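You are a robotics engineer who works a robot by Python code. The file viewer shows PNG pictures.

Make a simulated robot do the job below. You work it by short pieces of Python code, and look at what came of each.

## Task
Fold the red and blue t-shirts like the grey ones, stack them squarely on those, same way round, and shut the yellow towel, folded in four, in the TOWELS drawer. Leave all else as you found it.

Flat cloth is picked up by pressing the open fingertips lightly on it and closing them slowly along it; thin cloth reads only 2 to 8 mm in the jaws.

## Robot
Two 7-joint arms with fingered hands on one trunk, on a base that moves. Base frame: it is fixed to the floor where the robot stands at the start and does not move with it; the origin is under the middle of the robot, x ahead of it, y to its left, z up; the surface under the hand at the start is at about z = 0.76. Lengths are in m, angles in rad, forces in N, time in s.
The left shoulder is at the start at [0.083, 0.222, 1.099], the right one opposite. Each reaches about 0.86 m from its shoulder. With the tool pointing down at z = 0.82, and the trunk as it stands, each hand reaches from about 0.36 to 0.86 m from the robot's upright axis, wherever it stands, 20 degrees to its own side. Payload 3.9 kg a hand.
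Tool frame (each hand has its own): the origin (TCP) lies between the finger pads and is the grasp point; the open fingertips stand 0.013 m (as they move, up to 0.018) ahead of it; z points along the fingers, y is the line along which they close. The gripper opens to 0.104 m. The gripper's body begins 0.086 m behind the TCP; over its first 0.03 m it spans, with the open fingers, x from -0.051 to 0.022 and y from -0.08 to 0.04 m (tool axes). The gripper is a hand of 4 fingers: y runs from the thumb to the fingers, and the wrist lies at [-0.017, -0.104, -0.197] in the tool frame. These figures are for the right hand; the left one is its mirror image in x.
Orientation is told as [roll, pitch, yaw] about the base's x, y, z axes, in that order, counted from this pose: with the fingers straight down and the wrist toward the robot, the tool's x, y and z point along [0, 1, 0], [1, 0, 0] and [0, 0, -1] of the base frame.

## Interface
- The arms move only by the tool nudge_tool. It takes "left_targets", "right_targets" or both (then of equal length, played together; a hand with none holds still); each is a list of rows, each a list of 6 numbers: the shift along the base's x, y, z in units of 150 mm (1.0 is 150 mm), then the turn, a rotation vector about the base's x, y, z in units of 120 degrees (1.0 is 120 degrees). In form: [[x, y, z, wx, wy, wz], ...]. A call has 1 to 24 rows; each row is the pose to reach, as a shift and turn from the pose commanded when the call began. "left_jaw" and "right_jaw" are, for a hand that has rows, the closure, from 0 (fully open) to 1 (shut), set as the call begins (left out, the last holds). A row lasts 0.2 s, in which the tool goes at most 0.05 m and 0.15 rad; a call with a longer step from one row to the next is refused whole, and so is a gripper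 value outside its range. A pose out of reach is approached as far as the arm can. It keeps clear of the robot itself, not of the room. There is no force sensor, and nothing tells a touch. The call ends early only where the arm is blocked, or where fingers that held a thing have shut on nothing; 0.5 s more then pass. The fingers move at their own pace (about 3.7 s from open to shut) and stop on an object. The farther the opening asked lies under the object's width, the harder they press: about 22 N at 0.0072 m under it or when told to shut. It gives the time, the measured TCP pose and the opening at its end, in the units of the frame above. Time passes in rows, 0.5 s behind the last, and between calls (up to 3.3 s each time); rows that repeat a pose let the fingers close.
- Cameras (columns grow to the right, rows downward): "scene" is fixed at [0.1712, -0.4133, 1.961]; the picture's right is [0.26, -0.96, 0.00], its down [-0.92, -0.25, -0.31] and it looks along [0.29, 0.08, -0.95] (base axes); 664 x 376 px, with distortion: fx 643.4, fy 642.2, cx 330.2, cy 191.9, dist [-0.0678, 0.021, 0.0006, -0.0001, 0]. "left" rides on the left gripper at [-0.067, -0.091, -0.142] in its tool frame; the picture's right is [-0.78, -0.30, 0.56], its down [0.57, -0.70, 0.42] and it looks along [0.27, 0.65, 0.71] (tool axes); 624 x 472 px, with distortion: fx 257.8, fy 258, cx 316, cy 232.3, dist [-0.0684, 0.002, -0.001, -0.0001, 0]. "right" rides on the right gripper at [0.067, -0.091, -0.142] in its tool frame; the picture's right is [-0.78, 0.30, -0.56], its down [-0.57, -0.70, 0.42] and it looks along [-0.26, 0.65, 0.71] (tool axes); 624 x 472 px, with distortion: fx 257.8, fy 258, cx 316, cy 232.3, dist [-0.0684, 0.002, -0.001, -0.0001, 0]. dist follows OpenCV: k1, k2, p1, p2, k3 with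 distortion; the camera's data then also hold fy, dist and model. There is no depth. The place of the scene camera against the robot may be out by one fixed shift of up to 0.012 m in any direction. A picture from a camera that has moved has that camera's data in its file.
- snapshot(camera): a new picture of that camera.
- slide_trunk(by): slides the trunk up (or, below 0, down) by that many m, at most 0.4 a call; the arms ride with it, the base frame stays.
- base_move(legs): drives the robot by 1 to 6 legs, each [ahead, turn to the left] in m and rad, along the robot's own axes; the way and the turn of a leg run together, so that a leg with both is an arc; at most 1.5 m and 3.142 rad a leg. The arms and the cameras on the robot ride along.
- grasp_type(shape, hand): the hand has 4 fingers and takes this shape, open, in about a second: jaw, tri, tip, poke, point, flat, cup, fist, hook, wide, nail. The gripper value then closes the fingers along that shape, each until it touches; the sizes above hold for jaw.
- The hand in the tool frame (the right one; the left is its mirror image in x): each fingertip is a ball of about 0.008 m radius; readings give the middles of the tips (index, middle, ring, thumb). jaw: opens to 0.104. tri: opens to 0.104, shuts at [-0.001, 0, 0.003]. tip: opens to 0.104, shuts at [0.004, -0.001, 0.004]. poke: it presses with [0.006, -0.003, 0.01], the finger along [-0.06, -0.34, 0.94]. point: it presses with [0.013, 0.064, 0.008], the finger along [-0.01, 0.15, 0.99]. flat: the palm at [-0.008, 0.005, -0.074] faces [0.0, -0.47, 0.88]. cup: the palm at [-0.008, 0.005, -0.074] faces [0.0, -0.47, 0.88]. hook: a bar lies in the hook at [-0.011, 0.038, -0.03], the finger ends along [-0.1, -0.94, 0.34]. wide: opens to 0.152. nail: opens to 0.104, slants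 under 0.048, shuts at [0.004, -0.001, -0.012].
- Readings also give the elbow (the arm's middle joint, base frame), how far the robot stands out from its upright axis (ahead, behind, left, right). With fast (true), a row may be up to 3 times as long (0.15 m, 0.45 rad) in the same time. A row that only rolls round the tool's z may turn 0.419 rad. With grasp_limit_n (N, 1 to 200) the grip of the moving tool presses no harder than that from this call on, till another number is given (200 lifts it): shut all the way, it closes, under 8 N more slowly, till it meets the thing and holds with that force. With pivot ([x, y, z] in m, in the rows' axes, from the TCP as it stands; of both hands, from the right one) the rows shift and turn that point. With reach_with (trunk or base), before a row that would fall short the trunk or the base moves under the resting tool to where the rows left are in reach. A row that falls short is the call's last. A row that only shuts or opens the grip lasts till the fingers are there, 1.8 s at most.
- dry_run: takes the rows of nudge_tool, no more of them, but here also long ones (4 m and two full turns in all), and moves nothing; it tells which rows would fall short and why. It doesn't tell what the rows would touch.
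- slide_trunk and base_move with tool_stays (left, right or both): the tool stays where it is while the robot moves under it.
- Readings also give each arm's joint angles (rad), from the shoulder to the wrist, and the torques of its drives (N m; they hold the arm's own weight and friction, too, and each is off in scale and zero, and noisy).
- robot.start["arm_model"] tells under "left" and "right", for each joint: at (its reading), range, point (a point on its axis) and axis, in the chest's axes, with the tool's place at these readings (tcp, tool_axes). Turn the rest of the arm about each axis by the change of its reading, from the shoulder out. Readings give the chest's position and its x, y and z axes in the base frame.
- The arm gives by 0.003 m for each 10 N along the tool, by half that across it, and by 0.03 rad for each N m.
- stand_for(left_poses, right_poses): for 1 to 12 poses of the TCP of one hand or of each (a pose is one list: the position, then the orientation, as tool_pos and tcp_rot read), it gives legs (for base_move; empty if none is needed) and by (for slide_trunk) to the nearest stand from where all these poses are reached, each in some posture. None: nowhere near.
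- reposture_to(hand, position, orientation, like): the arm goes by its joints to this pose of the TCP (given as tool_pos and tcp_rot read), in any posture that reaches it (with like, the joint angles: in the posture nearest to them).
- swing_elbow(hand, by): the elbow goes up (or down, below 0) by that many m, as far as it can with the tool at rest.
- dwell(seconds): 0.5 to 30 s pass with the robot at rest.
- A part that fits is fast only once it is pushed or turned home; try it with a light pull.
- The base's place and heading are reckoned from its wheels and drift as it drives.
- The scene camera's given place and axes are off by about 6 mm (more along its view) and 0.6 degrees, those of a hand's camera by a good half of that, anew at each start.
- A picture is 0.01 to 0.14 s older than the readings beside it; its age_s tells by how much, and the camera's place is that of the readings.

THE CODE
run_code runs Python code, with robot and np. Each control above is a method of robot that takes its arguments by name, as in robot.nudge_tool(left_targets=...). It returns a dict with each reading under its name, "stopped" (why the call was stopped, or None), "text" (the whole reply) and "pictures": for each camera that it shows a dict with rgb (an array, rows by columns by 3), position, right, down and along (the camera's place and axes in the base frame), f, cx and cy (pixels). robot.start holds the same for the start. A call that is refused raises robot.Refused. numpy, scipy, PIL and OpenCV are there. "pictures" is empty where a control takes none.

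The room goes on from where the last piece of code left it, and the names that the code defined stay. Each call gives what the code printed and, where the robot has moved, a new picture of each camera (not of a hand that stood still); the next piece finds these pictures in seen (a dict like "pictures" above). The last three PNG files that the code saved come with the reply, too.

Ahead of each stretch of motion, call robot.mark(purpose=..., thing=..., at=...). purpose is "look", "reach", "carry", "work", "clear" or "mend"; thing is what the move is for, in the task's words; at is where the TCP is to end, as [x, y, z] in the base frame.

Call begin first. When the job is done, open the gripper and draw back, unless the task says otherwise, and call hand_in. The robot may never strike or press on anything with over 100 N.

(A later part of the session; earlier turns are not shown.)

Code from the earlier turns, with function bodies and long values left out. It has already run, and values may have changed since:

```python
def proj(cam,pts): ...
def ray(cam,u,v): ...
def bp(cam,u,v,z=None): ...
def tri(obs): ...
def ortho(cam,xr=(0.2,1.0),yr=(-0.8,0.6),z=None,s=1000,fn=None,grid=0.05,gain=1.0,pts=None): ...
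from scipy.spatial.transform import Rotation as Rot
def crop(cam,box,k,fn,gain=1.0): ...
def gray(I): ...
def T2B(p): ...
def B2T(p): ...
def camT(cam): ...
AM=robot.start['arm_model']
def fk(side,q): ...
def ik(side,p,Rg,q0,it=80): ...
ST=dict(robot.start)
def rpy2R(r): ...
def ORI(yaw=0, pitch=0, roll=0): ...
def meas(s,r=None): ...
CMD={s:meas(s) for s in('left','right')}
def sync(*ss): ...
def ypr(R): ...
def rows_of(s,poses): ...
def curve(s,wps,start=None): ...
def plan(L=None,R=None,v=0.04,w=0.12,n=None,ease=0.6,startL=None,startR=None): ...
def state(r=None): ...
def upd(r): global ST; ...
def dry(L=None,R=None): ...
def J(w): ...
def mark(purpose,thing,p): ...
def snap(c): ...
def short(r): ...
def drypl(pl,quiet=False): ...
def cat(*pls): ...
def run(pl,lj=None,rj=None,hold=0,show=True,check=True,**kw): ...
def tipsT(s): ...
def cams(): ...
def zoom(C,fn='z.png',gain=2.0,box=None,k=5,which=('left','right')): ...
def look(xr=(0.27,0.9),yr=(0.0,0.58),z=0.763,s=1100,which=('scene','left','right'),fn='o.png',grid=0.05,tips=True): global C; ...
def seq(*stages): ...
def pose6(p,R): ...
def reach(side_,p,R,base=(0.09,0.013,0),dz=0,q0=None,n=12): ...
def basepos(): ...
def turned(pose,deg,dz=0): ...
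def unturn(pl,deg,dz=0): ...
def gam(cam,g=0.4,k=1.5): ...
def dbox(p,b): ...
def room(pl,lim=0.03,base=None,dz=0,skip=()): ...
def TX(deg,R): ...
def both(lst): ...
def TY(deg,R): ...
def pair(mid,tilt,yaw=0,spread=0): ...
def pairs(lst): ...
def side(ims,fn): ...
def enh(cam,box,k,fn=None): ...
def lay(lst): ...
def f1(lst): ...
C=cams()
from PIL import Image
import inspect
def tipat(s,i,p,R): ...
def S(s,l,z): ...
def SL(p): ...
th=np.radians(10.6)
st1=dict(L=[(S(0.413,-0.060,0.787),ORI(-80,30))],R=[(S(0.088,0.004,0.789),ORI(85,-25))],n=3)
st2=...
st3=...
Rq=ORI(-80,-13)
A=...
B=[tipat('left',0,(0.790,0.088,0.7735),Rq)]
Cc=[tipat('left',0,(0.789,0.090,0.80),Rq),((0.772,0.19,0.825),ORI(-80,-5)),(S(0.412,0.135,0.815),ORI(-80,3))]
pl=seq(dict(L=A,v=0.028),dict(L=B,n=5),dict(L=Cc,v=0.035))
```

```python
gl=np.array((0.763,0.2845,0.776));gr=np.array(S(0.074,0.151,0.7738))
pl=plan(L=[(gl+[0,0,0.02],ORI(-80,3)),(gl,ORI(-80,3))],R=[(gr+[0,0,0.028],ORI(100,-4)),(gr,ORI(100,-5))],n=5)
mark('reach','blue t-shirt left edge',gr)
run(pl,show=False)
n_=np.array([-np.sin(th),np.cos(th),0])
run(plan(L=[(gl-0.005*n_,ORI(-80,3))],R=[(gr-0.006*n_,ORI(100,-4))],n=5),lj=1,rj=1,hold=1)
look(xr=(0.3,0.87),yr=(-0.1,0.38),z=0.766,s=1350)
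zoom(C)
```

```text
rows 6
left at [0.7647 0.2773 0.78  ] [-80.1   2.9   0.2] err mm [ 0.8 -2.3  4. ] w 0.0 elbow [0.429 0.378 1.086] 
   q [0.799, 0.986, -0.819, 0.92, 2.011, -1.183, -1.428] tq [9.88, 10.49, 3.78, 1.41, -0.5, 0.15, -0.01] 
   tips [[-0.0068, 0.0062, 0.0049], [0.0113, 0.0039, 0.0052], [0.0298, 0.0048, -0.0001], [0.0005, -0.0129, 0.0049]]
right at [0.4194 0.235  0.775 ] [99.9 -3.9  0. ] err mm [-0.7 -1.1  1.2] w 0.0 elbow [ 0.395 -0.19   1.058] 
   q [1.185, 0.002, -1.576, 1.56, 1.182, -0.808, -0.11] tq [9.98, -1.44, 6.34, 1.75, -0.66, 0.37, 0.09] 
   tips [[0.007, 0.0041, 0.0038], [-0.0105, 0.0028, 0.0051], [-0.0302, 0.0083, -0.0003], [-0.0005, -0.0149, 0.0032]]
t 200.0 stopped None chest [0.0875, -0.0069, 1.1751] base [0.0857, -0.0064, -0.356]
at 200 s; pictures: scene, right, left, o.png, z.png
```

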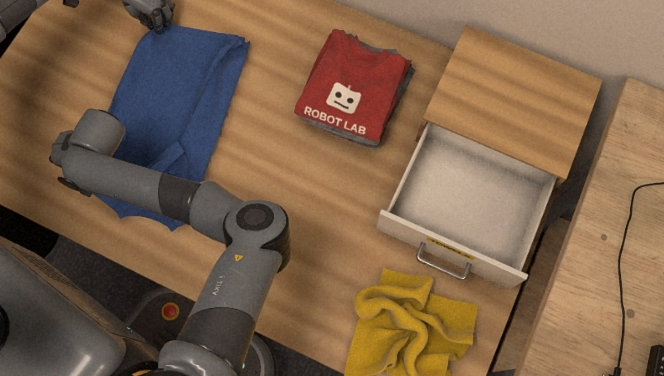

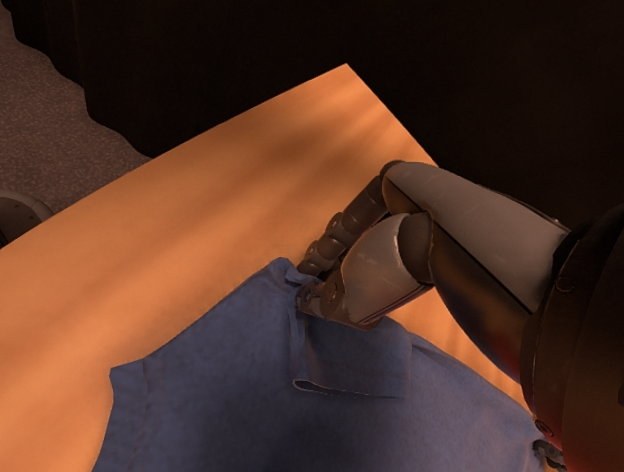

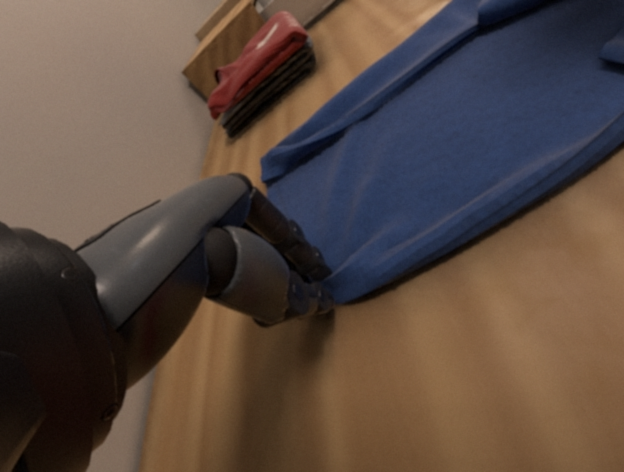

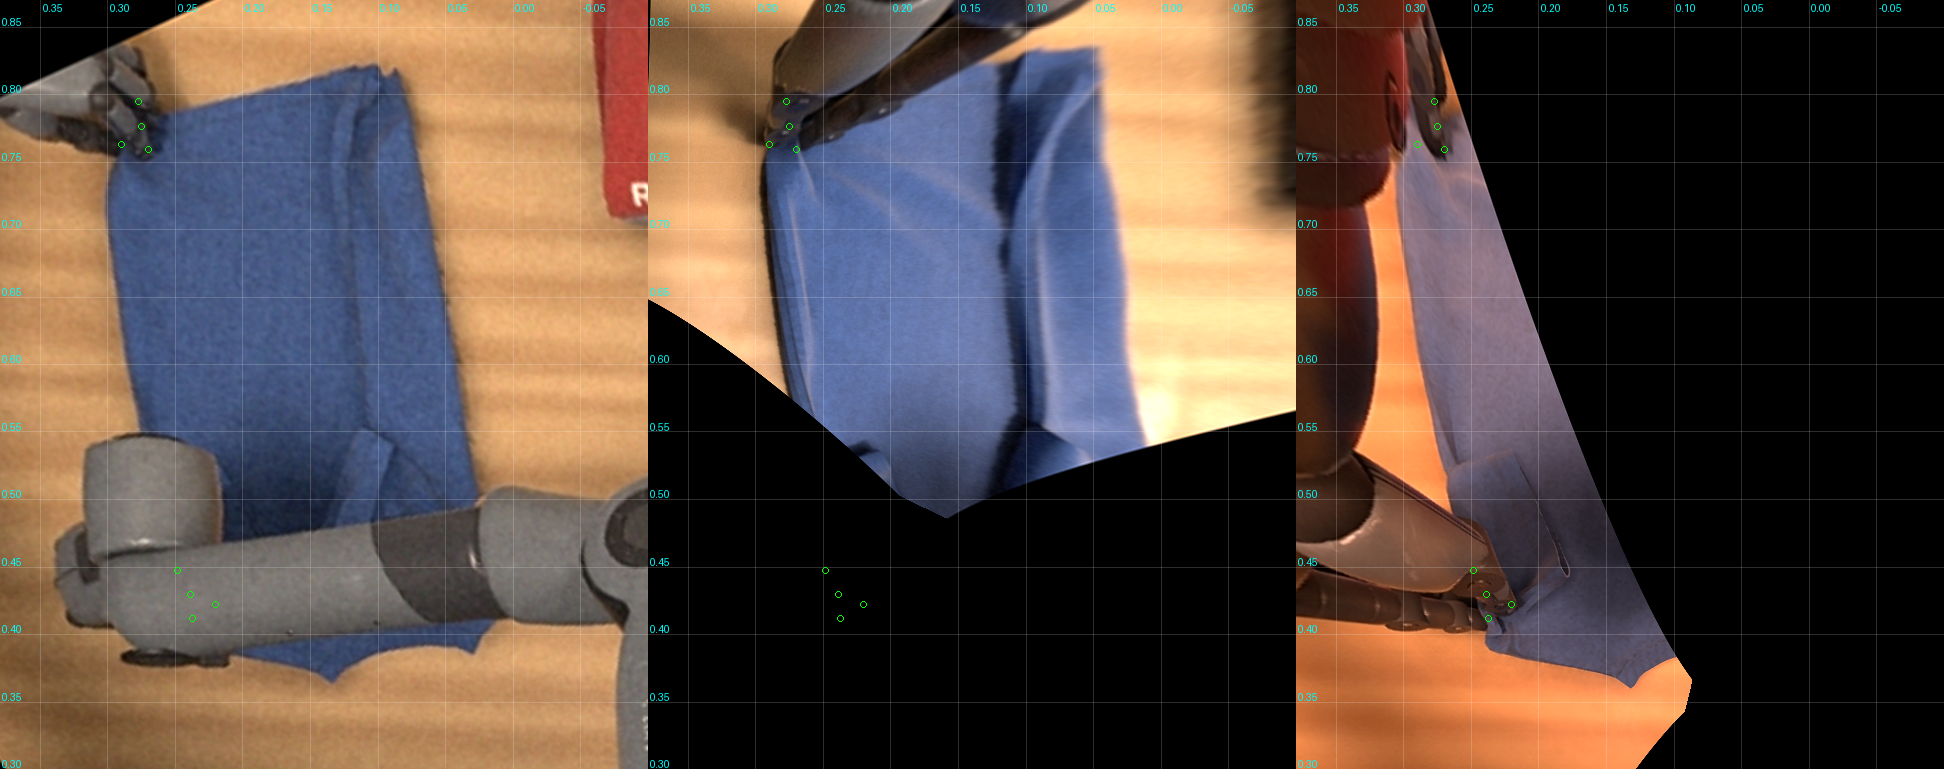

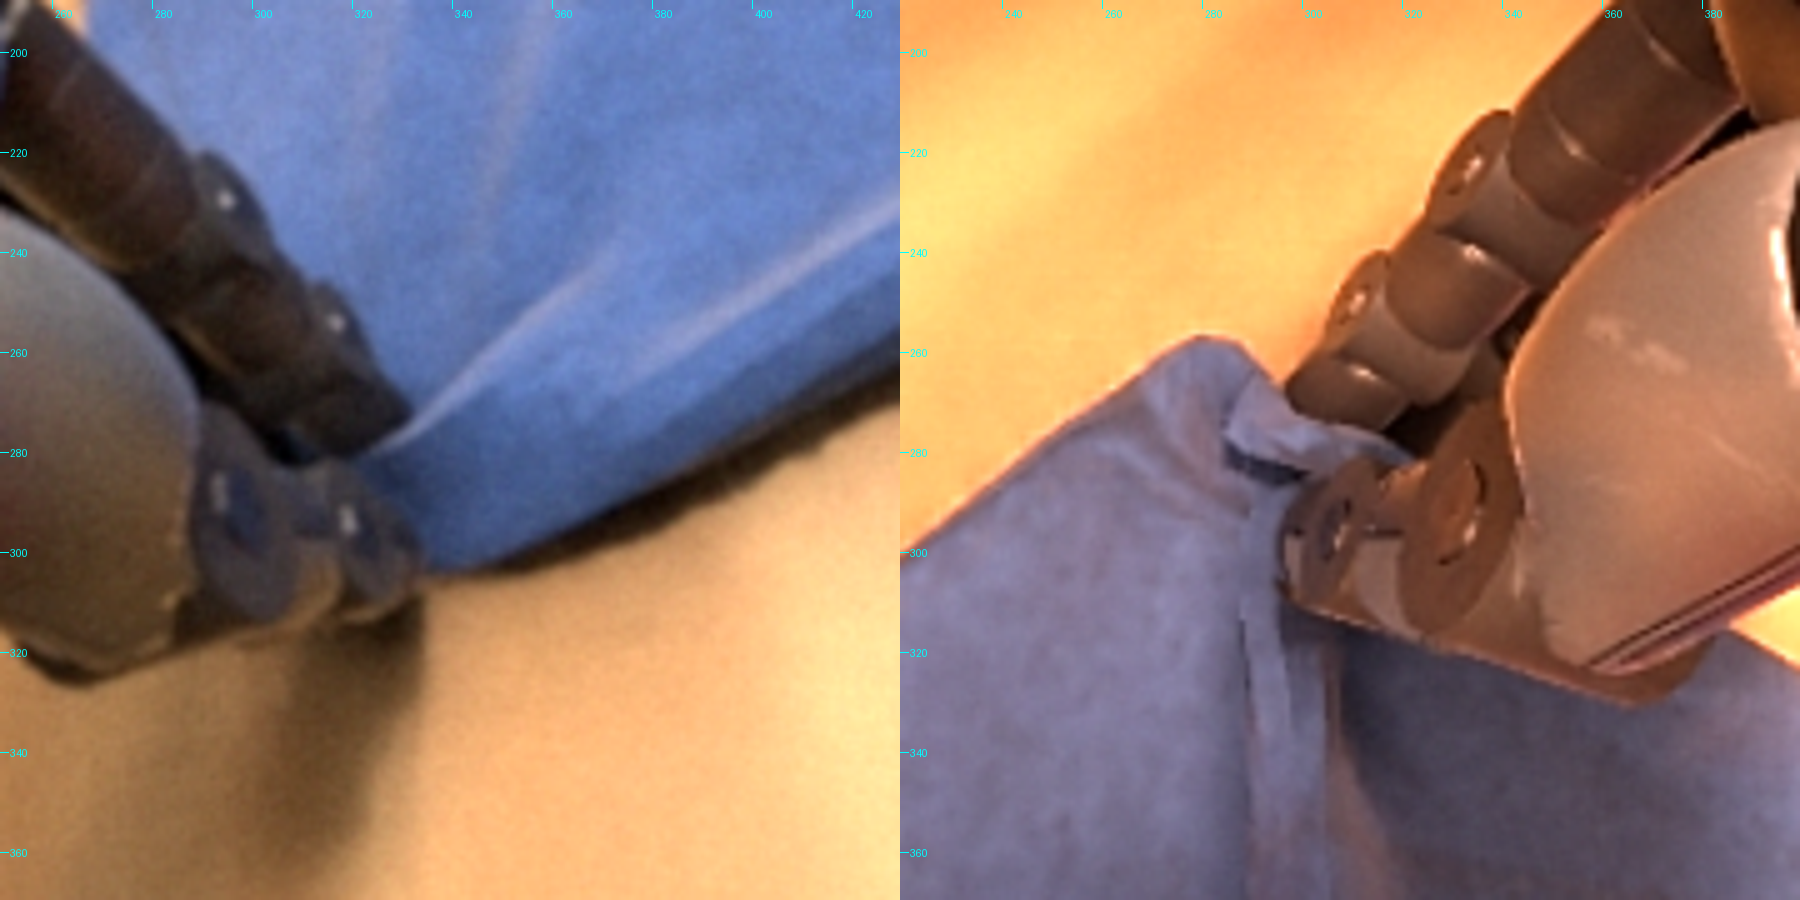

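```python
print(SL(CMD['left'][0]),SL(CMD['right'][0]))
sl,sr=0.421,0.074
L=[(S(sl,0.119,0.797),ORI(-80,-2)),(S(sl,0.098,0.811),ORI(-80,-12)),(S(sl,0.080,0.806),ORI(-80,-22)),(S(sl,0.066,0.794),ORI(-80,-28))]
R=[(S(sr,0.135,0.800),ORI(100,2)),(S(sr,0.105,0.817),ORI(100,12)),(S(sr,0.078,0.812),ORI(100,22)),(S(sr,0.060,0.798),ORI(100,30))]
pl=plan(L=L,R=R,v=0.02,w=0.09)
room(pl,skip=('table',))
mark('work','blue t-shirt: fold left side in',R[-1][0])
run(pl)
look(xr=(0.3,0.87),yr=(-0.1,0.38),z=0.766,s=1350)
Image.fromarray(np.hstack([C['left']['rgb'],C['right']['rgb']])).resize((1872,708),Image.LANCZOS).save('h.png')
```

```text
[0.42   0.1245] [0.074 0.145]
rows 8
left at [0.7756 0.2209 0.7941] [-80.  -28.    0.1] err mm [-0.1 -1.4  0.1] w 0.0 elbow [0.468 0.329 1.108] 
   q [1.035, 0.871, -1.15, 1.094, 1.524, -1.229, -0.846] tq [13.14, 8.31, 5.98, 1.43, -0.78, 0.18, -0.05] 
   tips [[-0.0071, 0.0036, 0.004], [0.0117, 0.0036, 0.0055], [0.0288, 0.0001, 0.0], [0.002, -0.0119, 0.0039]]
right at [0.4359 0.1515 0.798 ] [100.   30.1  -0.3] err mm [ 0.2 -1.1 -0. ] w 0.0 elbow [ 0.338 -0.338  1.01 ] 
   q [0.848, 0.476, -1.349, 1.824, 1.791, -0.522, -0.99] tq [11.71, -0.56, 6.83, 4.62, -0.12, 0.4, 0.19] 
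   tips [[0.0065, 0.0054, 0.0041], [-0.0105, 0.0028, 0.0051], [-0.0288, -0.0001, -0.0001], [-0.0007, -0.0107, 0.0031]]
t 202.3 stopped None chest [0.0887, -0.0069, 1.1749] base [0.0856, -0.0064, -0.354]
at 202 s; pictures: scene, right, left, o.png, h.png
```

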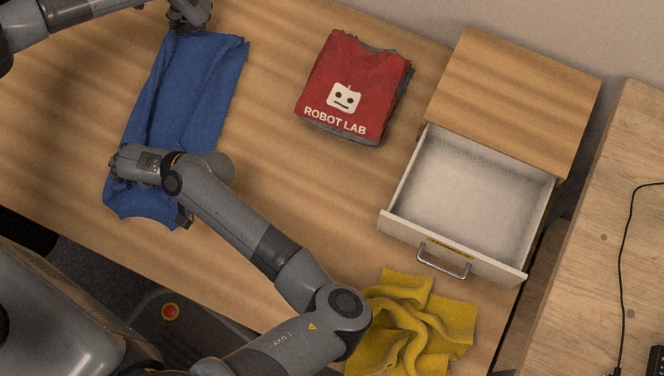

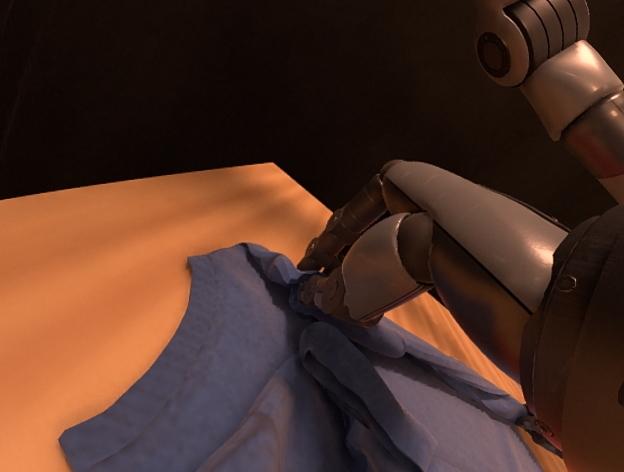

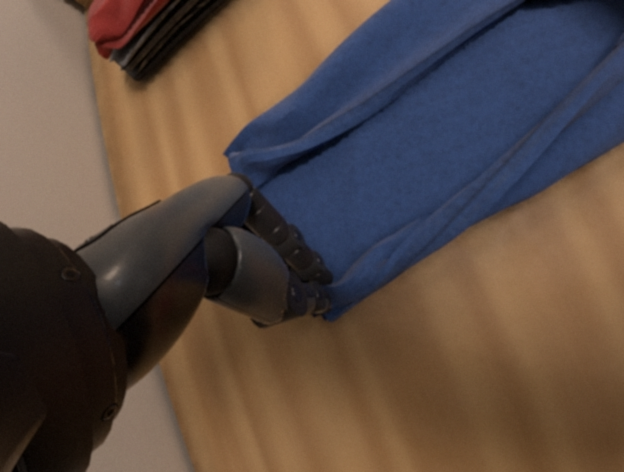

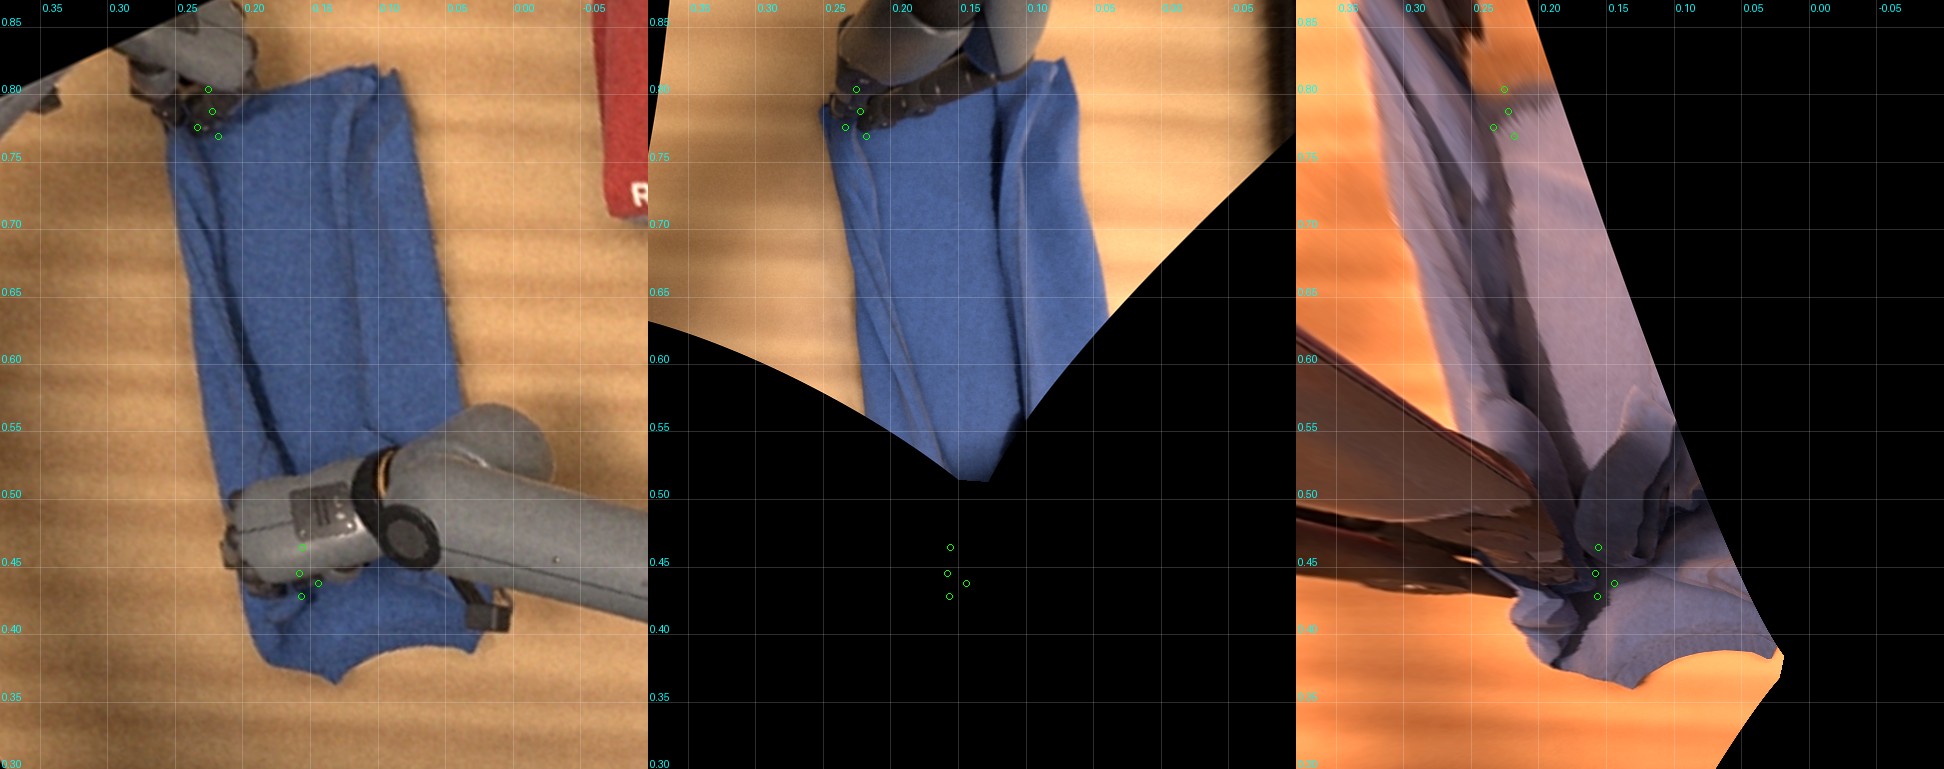

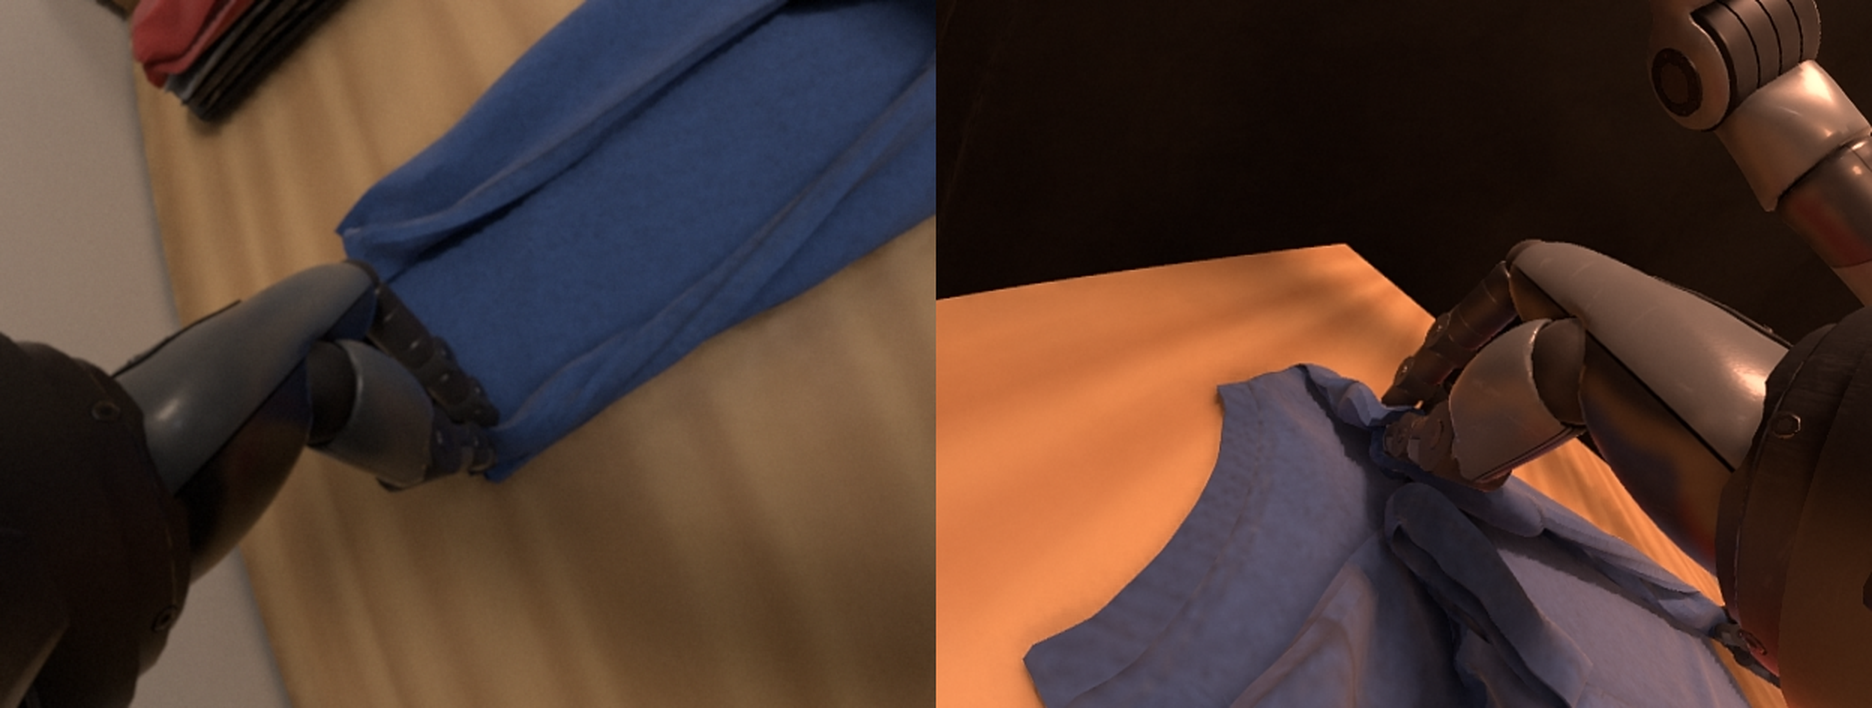

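```python
st0=dict(L=[(S(sl,0.054,0.7925),ORI(-80,-28))],R=[(S(sr,0.046,0.797),ORI(100,30))],n=2)
st1=dict(L=[(S(sl,0.050,0.792),ORI(-80,-24)),(S(sl,0.02,0.790),ORI(-80,-10))],R=[(S(sr,0.043,0.798),ORI(100,28)),(S(sr,0.02,0.80),ORI(98,18))],n=5)
yl,yr=10.6-25,10.6+25
st2=dict(L=[(S(0.40,0.01,0.825),ORI(-75,-4)),(S(0.22,0.075,0.865),ORI(-45,0)),(S(0.06,0.075,0.84),ORI(yl,2))],
         R=[(S(sr,0.0,0.835),ORI(90,10)),(S(0.06,-0.045,0.85),ORI(60,3)),(S(0.055,-0.058,0.84),ORI(yr,2))],v=0.04,w=0.12)
p0=plan(**st0)
p1=seq(dict(st1,startL=p0['left'][-1],startR=p0['right'][-1]),st2)
al=cat(p0,p1);print(drypl(al));room(al,skip=('table',))
ex=plan(L=[(S(0.042,0.07,0.776),ORI(yl,3))],R=[(S(0.040,-0.052,0.774),ORI(yr,3))],startL=p1['left'][-1],startR=p1['right'][-1],n=3)
print(drypl(cat(al,ex)), len(p1['left']))
```

```text
DRY(22 rows): left hand would fall short: row 20, 21, 22 (row 20: joint 2, 4 at its end (1 is at the shoulder); short by 0.015 m and 0.052 rad; the last pose is in reach with the trunk moved by 0.05 m; with reach_with the robot looks for a place from which the rows are in reach)
False
DRY(24 rows): left hand would fall short: row 19, 20, 21, 22, 23, 24 (row 19: joint 2, 4 at its end (1 is at the shoulder); short by 0.015 m and 0.052 rad; another posture of the arm reaches the last pose; with reach_with the robot looks for a place from which the rows are in reach)
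False 20
at 203 s; pictures: scene
```

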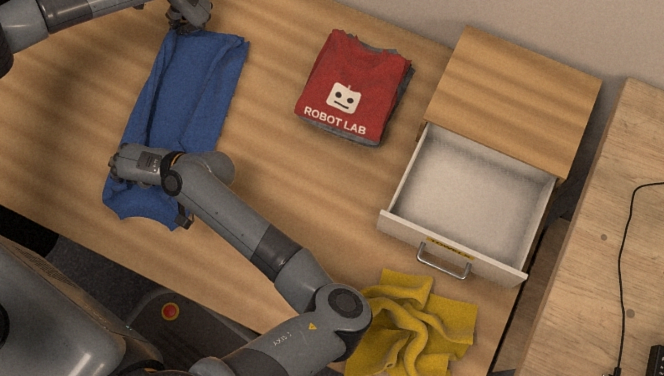

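```python
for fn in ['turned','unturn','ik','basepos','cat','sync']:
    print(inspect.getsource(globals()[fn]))
print(basepos()); print([ (j['range']) for j in robot.start['arm_model']['left']['joints']] if 'joints' in robot.start['arm_model']['left'] else robot.start['arm_model']['left'].keys())
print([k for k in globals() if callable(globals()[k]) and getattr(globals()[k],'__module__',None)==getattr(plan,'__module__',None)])
```

```text
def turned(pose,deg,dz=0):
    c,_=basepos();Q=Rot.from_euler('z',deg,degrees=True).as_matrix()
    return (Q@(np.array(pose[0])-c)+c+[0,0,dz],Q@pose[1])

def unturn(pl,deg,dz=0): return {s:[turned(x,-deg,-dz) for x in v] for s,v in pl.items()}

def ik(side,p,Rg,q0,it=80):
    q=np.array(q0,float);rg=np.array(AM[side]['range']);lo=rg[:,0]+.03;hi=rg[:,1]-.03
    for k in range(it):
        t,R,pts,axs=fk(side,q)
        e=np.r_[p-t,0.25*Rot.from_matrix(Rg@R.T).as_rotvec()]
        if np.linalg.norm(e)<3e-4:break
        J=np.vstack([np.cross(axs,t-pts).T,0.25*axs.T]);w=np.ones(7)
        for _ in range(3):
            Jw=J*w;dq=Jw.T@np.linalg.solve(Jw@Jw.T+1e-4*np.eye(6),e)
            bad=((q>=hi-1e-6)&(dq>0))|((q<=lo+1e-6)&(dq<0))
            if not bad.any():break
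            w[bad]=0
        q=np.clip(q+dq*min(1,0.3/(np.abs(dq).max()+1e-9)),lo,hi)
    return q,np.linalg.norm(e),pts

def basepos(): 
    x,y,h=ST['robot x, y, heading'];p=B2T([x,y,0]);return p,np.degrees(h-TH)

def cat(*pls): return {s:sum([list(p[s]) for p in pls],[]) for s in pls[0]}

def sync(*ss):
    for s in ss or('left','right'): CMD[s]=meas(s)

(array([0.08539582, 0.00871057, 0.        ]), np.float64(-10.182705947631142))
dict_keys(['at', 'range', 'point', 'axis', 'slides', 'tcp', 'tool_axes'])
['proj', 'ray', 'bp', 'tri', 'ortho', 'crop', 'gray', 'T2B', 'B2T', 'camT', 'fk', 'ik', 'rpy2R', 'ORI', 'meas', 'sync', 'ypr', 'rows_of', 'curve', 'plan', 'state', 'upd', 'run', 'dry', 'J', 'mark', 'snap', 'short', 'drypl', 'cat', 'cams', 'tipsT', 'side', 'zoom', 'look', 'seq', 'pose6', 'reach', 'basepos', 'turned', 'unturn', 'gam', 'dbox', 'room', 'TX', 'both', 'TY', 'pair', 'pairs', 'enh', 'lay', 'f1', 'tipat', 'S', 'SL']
at 203 s; pictures: none, as the robot has not moved
```

```python
def sim(pl,h=None,dz=0,dxy=(0,0),q0=None):
    c,h0=basepos();h=h0 if h is None else h
    Rb=Rot.from_euler('z',h,degrees=True).as_matrix();o=np.array([c[0]+dxy[0],c[1]+dxy[1],ST['chest position'][2]+dz]);out={}
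    for s,x in pl.items():
        q=np.array(ST[s+'_joint angles']) if q0 is None else q0[s];E=[];el=[];Q=[]
        for p,R in x:
            q,e,pts=ik(s,Rb.T@(np.array(p)-o),Rb.T@R,q,it=40);E.append(e);el.append((pts@Rb.T+o)[3]);Q.append(q)
        E=np.array(E);el=np.array(el);Q=np.array(Q)
        out[s]=dict(emax=round(float(E.max()),4),bad=[int(i) for i in np.where(E>0.002)[0]],elb=round(float(np.abs(el[:,1]).max()),3),q4=(round(Q[:,3].min(),2),round(Q[:,3].max(),2)))
    return out
print(np.round(AM['left']['range'],2))
def halfplan(tl,tr,lean=-22,startL=None,startR=None):
    oL_,oR_=ORI(10.6-tl,0),ORI(10.6+tr,0)
    def W(s,z,t):
        Q=Rot.from_rotvec(np.radians(-t)*np.array([-np.sin(th),np.cos(th),0])).as_matrix()
        return (S(s,0.07,z),Q@oL_),(S(s,-0.052,z),Q@oR_)
    w=[W(0.05,0.83,3),W(0.042,0.775,3),W(0.075,0.84,0),W(0.21,0.935,-8),W(0.33,0.875,-16),W(0.398,0.805,lean),W(0.43,0.80,lean/2),W(0.42,0.78,-5)]
    return plan(L=[x[0] for x in w],R=[x[1] for x in w],v=0.04,startL=startL,startR=startR)
for h in (-10,0,5,10):
    for dz in (-0.04,0,0.04):
        for tl,tr in ((25,25),(45,35)):
            pl=halfplan(tl,tr,startL=p1['left'][10],startR=p1['right'][10])
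            r=sim(pl,h,dz);print(h,dz,tl,len(pl['left']),{s:(v['emax'],v['bad'],v['elb']) for s,v in r.items()})
```

```text
[[-1.15  2.97]
 [-0.4   2.57]
 [-2.57  2.57]
 [ 0.03  2.51]
 [-2.86  2.86]
 [-2.01  2.01]
 [-3.    3.  ]]
-10 -0.04 25 29 {'left': (0.082, [6, 7, 8, 9, 10, 11, 12, 13, 14, 15, 16, 17, 18, 19, 20, 21, 22, 23, 24, 25, 26, 27, 28], 0.487), 'right': (0.0784, [22, 23, 24, 25, 26, 27, 28], 0.402)}
-10 -0.04 45 29 {'left': (0.0894, [7, 8, 9, 10, 11, 12, 13, 21, 22, 23, 24, 25, 26, 27, 28], 0.486), 'right': (0.0872, [21, 22, 23, 24, 25, 26, 27, 28], 0.404)}
-10 0 25 29 {'left': (0.1076, [5, 7, 8, 9, 10, 11, 12, 13, 14, 15, 21, 22, 23, 24, 25, 26, 27, 28], 0.495), 'right': (0.0789, [21, 22, 23, 24, 25, 26, 27, 28], 0.397)}
-10 0 45 29 {'left': (0.0444, [6, 7, 8, 9, 10, 12, 13, 14, 15, 16], 0.492), 'right': (0.1001, [21, 22, 23, 24, 25, 26, 27, 28], 0.399)}
-10 0.04 25 29 {'left': (0.0324, [8, 9, 12, 13, 14, 15, 16], 0.5), 'right': (0.1098, [21, 22, 23, 24, 25, 26, 27, 28], 0.39)}
-10 0.04 45 29 {'left': (0.0166, [13, 14, 15], 0.502), 'right': (0.1172, [21, 22, 23, 24, 25, 26, 27, 28], 0.392)}
0 -0.04 25 29 {'left': (0.0421, [6, 7, 8, 9, 10, 11, 12, 13, 14, 15, 16, 17], 0.511), 'right': (0.0265, [23, 24, 25, 26, 27], 0.406)}
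0 -0.04 45 29 {'left': (0.0477, [6, 7, 8, 9, 10, 11, 12, 13, 14], 0.511), 'right': (0.0381, [23, 24, 25, 26, 27], 0.407)}
0 0 25 29 {'left': (0.0218, [7, 8, 9, 10, 12, 13], 0.508), 'right': (0.0413, [23, 24, 25, 26, 27, 28], 0.402)}
0 0 45 29 {'left': (0.0277, [7, 8, 9, 10, 12, 13], 0.513), 'right': (0.0503, [22, 23, 24, 25, 26, 27, 28], 0.403)}
0 0.04 25 29 {'left': (0.0098, [9, 13, 14, 28], 0.507), 'right': (0.0591, [22, 23, 24, 25, 26, 27, 28], 0.396)}
0 0.04 45 29 {'left': (0.0003, [], 0.515), 'right': (0.0691, [22, 23, 24, 25, 26, 27, 28], 0.397)}
5 -0.04 25 29 {'left': (0.027, [7, 8, 9, 10, 11, 12, 13, 16, 17], 0.511), 'right': (0.0152, [24, 25, 27, 28], 0.384)}
5 -0.04 45 29 {'left': (0.0314, [7, 8, 9, 10, 11, 12, 13], 0.511), 'right': (0.0162, [24, 25, 26], 0.387)}
5 0 25 29 {'left': (0.0077, [8, 9], 0.511), 'right': (0.0179, [24, 25, 26], 0.404)}
5 0 45 29 {'left': (0.0121, [8, 9], 0.513), 'right': (0.0275, [23, 24, 25, 26, 27], 0.405)}
5 0.04 25 29 {'left': (0.0003, [], 0.504), 'right': (0.0296, [23, 24, 25, 26, 27], 0.398)}
5 0.04 45 29 {'left': (0.0003, [], 0.519), 'right': (0.041, [23, 24, 25, 26, 27, 28], 0.4)}
10 -0.04 25 29 {'left': (0.0118, [8, 9, 16], 0.513), 'right': (0.0263, [5, 6, 7, 8, 9, 10, 12, 13], 0.365)}
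10 -0.04 45 29 {'left': (0.0149, [8, 9, 10], 0.515), 'right': (0.0189, [6, 7, 8, 9, 10, 12, 13], 0.366)}
10 0 25 29 {'left': (0.0002, [], 0.509), 'right': (0.0003, [], 0.405)}
10 0 45 29 {'left': (0.0135, [24, 25, 27, 28], 0.514), 'right': (0.0144, [27, 28], 0.406)}
10 0.04 25 29 {'left': (0.0002, [], 0.498), 'right': (0.0096, [24, 25, 28], 0.4)}
10 0.04 45 29 {'left': (0.0209, [23, 24, 25, 26], 0.509), 'right': (0.0198, [23, 24, 25, 26, 28], 0.402)}
at 203 s; pictures: none, as the robot has not moved
```

```python
st2=dict(L=[(S(0.405,0.01,0.825),ORI(-75,-4)),(S(0.27,0.06,0.86),ORI(-48,0)),(S(0.125,0.075,0.845),ORI(yl-3,0))],
         R=[(S(sr,0.0,0.835),ORI(90,10)),(S(0.07,-0.04,0.85),ORI(62,3)),(S(0.07,-0.058,0.845),ORI(yr+3,2))],v=0.04,w=0.12)
p1=seq(dict(st1,startL=p0['left'][-1],startR=p0['right'][-1]),st2)
al=cat(p0,p1);assert drypl(al);room(al,skip=('table',))
mark('work','blue t-shirt: fold left side in',p0['right'][-1][0])
run(p0,show=False)
mark('reach','blue t-shirt shoulders',p1['right'][-1][0])
run(p1,lj=J(0.024),rj=J(0.026))
look(xr=(0.3,0.87),yr=(-0.1,0.38),z=0.766,s=1350)
Image.fromarray(np.hstack([C['left']['rgb'],C['right']['rgb']])).resize((1872,708),Image.LANCZOS).save('h.png')
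```

```text
DRY(19 rows): left hand would fall short: row 17, 18, 19 (row 17: joint 4 at its end (1 is at the shoulder); short by 0.007 m and 0.017 rad; another posture of the arm reaches the last pose; with reach_with the robot looks for a place from which the rows are in reach)
Traceback (most recent call last):
  File "code103", line 4, in <module>
    al=cat(p0,p1);assert drypl(al);room(al,skip=('table',))
                         ~~~~~^^^^
AssertionError
at 203 s; pictures: scene
```

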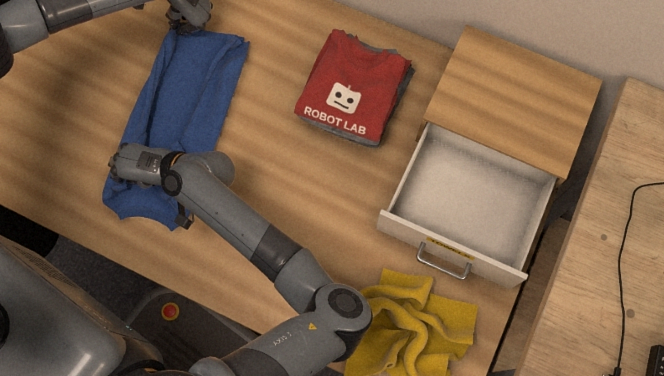

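```python
st2=dict(L=[(S(0.405,0.01,0.825),ORI(-75,-4)),(S(0.29,0.055,0.855),ORI(-50,0)),(S(0.175,0.075,0.845),ORI(yl-10,0))],
         R=[(S(sr,0.0,0.835),ORI(90,10)),(S(0.07,-0.04,0.85),ORI(62,3)),(S(0.07,-0.058,0.845),ORI(yr+3,2))],v=0.04,w=0.12)
p1=seq(dict(st1,startL=p0['left'][-1],startR=p0['right'][-1]),st2)
al=cat(p0,p1);assert drypl(al);room(al,skip=('table',))
mark('work','blue t-shirt: fold left side in',p0['right'][-1][0])
run(p0,show=False)
mark('reach','blue t-shirt shoulders',p1['right'][-1][0])
run(p1,lj=J(0.024),rj=J(0.026))
look(xr=(0.3,0.87),yr=(-0.1,0.38),z=0.766,s=1350)
Image.fromarray(np.hstack([C['left']['rgb'],C['right']['rgb']])).resize((1872,708),Image.LANCZOS).save('h.png')
```

```text
rows 16
left at [0.5322 0.1849 0.8452] [-24.5  -0.1   0.1] err mm [ 0.  -1.   0.2] w 0.0262 elbow [0.271 0.494 1.211] 
   q [0.03, 1.768, -0.792, 2.492, 0.244, -0.632, 1.34] tq [4.8, 8.55, 4.59, 3.38, -0.97, 0.21, -0.05] 
   tips [[-0.0089, 0.0198, 0.0033], [0.0105, 0.02, 0.0034], [0.0319, 0.0202, 0.0], [0.0, -0.0209, 0.0015]]
right at [0.4529 0.0352 0.8453] [38.8  2.1 -0.1] err mm [-0.6 -0.7  0.3] w 0.0264 elbow [ 0.292 -0.384  0.998] 
   q [0.707, 0.639, -1.395, 2.297, 0.248, -1.225, 0.934] tq [8.91, -0.7, 5.63, 4.71, -1.41, 0.45, 0.16] 
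   tips [[0.0089, 0.0203, 0.0031], [-0.0108, 0.0217, 0.0041], [-0.0302, 0.0212, 0.0005], [0.0001, -0.0219, 0.0037]]
t 207.6 stopped None chest [0.0886, -0.0069, 1.1748] base [0.0856, -0.0064, -0.354]
at 208 s; pictures: scene, right, left, o.png, h.png
```

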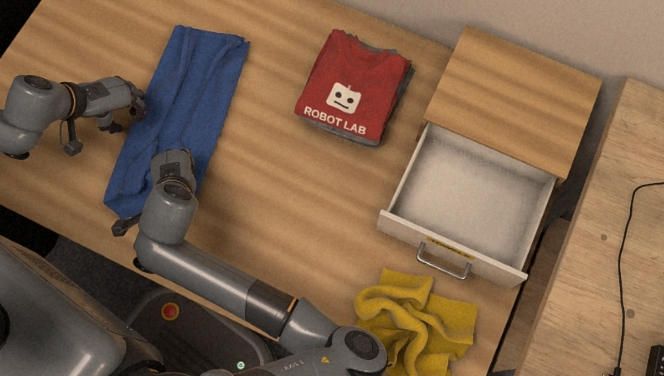

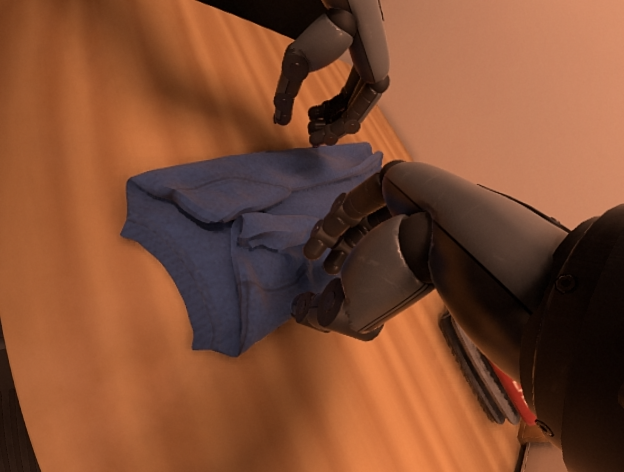

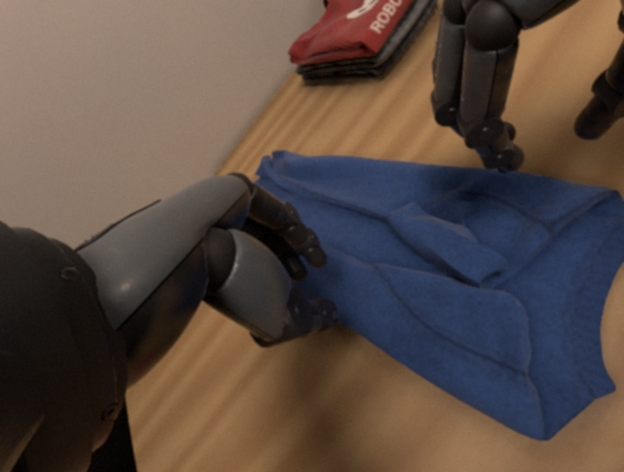

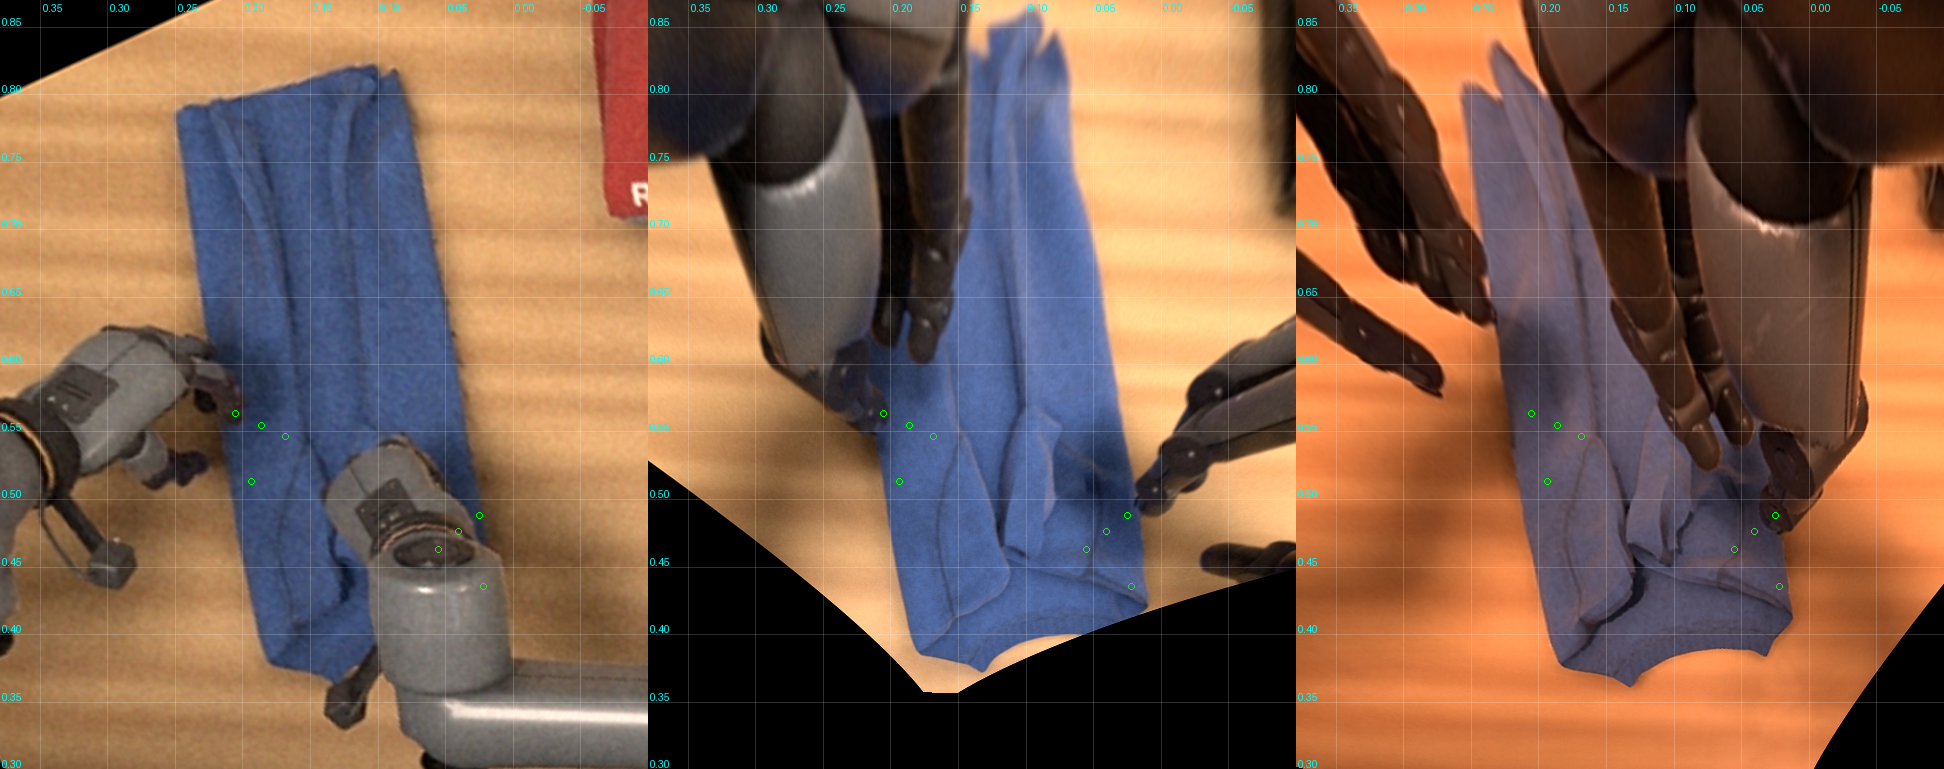

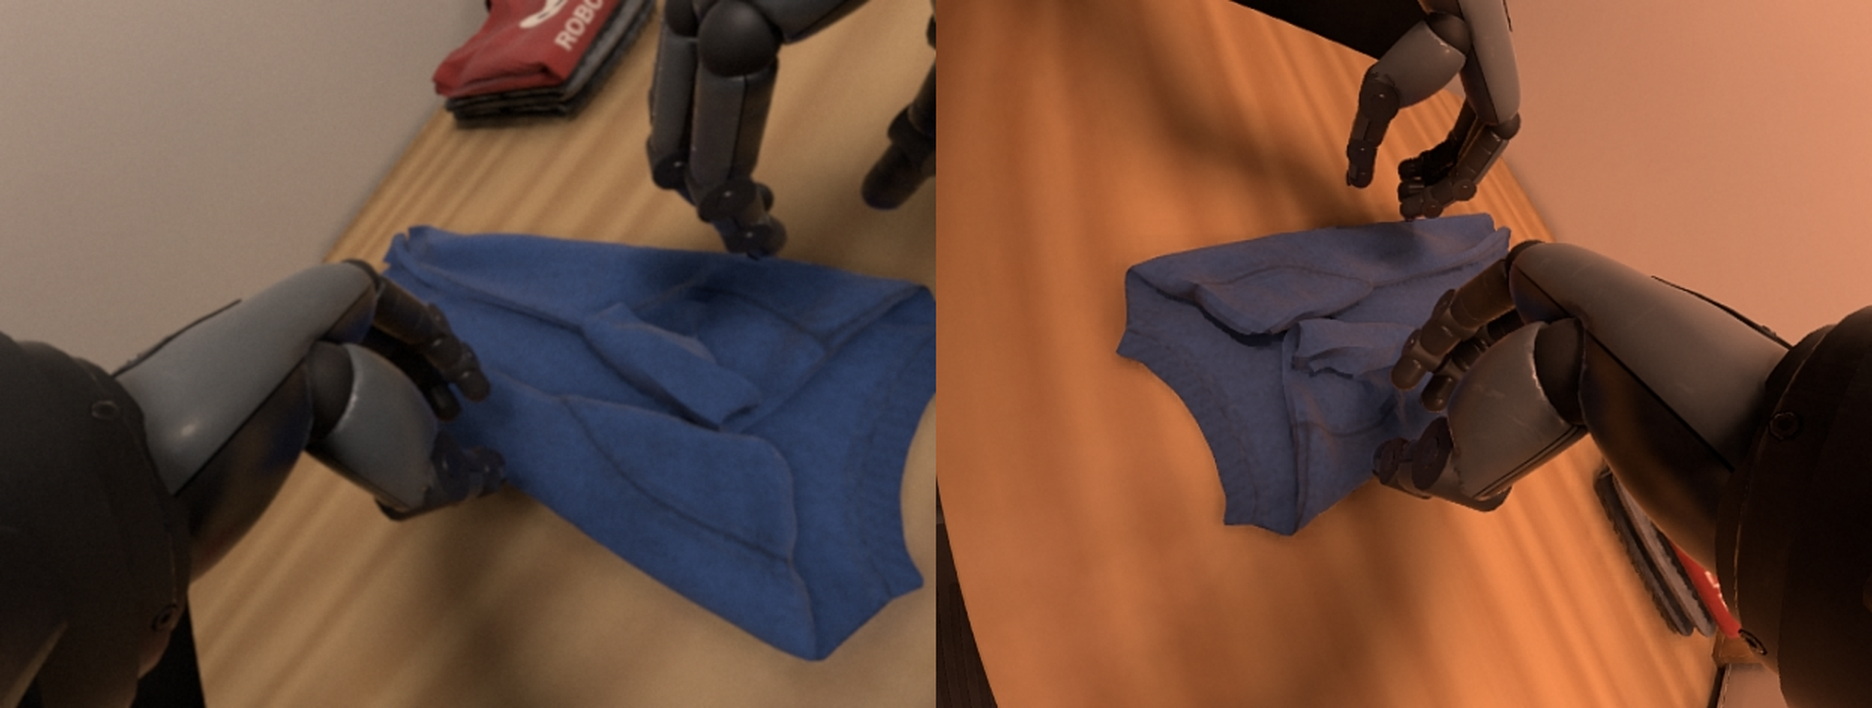

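```python
gl=np.array((0.402,0.160,0.7765));gr=np.array((0.416,0.032,0.7738))
oL=ORI(-14,0);oR=ORI(36,0)
u_=np.array([np.cos(th),np.sin(th),0]);n_=np.array([-np.sin(th),np.cos(th),0])
def W(ds,dz,t):
    Q=Rot.from_rotvec(np.radians(-t)*n_).as_matrix()
    return (gl+ds*u_+[0,0,dz],Q@oL),(gr+ds*u_+[0,0,dz],Q@oR)
def Ws(l): w=[W(*x) for x in l];return dict(L=[x[0] for x in w],R=[x[1] for x in w])
print(SL(gl),SL(gr))
full=Ws([(0.012,0.035,0),(0,0,3),(0.035,0.06,-2),(0.10,0.12,-7),(0.175,0.158,-11),(0.29,0.10,-17),(0.352,0.032,-22),(0.385,0.025,-11),(0.375,0.005,-5)])
for turn,dz in ((20.8,0),(20.8,0.015),(23,0),(23,0.015)):
    pl=plan(**full,v=0.045)
    print(turn,dz,drypl(unturn(pl,turn,dz)),sim(pl,-10.2+turn,dz))
```

```text
[0.0422 0.0735] [ 0.0325 -0.0549]
20.8 0 True {'left': {'emax': 0.0003, 'bad': [], 'elb': 0.496, 'q4': (np.float64(0.78), np.float64(2.48))}, 'right': {'emax': 0.0002, 'bad': [], 'elb': 0.372, 'q4': (np.float64(0.8), np.float64(2.48))}}
20.8 0.015 True {'left': {'emax': 0.0003, 'bad': [], 'elb': 0.494, 'q4': (np.float64(0.78), np.float64(2.48))}, 'right': {'emax': 0.0002, 'bad': [], 'elb': 0.393, 'q4': (np.float64(0.8), np.float64(2.48))}}
23 0 True {'left': {'emax': 0.0003, 'bad': [], 'elb': 0.492, 'q4': (np.float64(0.7), np.float64(2.48))}, 'right': {'emax': 0.0002, 'bad': [], 'elb': 0.346, 'q4': (np.float64(0.86), np.float64(2.48))}}
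23 0.015 True {'left': {'emax': 0.0002, 'bad': [], 'elb': 0.49, 'q4': (np.float64(0.66), np.float64(2.47))}, 'right': {'emax': 0.0003, 'bad': [], 'elb': 0.384, 'q4': (np.float64(0.88), np.float64(2.48))}}
at 208 s; pictures: scene
```

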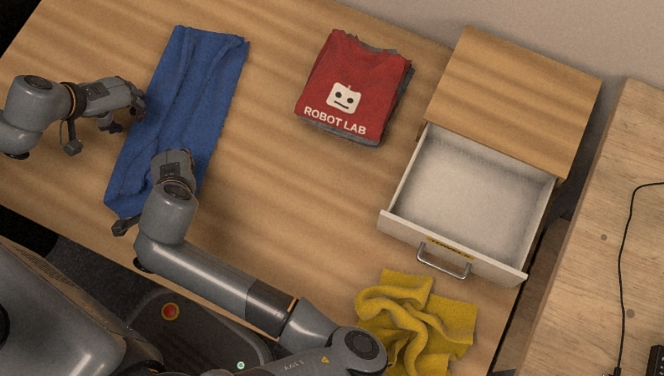

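```python
mark('reach','blue t-shirt shoulders',CMD['right'][0])
r=upd(robot.base_move(legs=[[0,float(np.radians(20.8))]],tool_stays='both'));print(r['text'][:300]);sync();state();print(basepos())
look(xr=(0.3,0.6),yr=(-0.05,0.25),z=0.768,s=2100)
```

```text
clock: 211.5
left_tool_pos: [0.556, 0.0922, 0.8452]
left_tcp_rot: [0.0, 0.002, -0.59]
left_width: 0.0262
left_shape: jaw
left_fingertips: [[-0.0089, 0.0198, 0.0033], [0.0105, 0.02, 0.0034], [0.0319, 0.0202, 0.0], [0.0, -0.0209, 0.0015]]
left_joint angles: [0.571, 1.136, -1.07, 2.307, 0.543, -0.962, 
left at [0.5312 0.1883 0.8452] [-23.7  -0.1   0. ] err mm [0. 0. 0.] w 0.0262 elbow [0.206 0.501 1.072] 
   q [0.571, 1.136, -1.07, 2.307, 0.543, -0.962, 0.81] tq [7.69, 5.0, 6.07, 5.54, -1.57, 0.41, 0.06] 
   tips [[-0.0089, 0.0198, 0.0033], [0.0105, 0.02, 0.0034], [0.0319, 0.0202, 0.0], [0.0, -0.0209, 0.0015]]
right at [0.4532 0.0384 0.8447] [39.   2.3  0.1] err mm [0. 0. 0.] w 0.0264 elbow [ 0.332 -0.389  0.999] 
   q [0.318, 0.946, -1.175, 2.512, 0.044, -1.269, 1.03] tq [6.69, 3.02, 4.35, 6.09, -1.46, 0.27, 0.14] 
   tips [[0.0089, 0.0203, 0.0031], [-0.0108, 0.0217, 0.0041], [-0.0302, 0.0212, 0.0005], [0.0001, -0.0219, 0.0037]]
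t 211.5 stopped None chest [0.0886, -0.0069, 1.1745] base [0.0898, -0.0052, 0.012]
(array([0.08932029, 0.01062852, 0.        ]), np.float64(10.787549354156988))
at 212 s; pictures: scene, right, left, o.png
```

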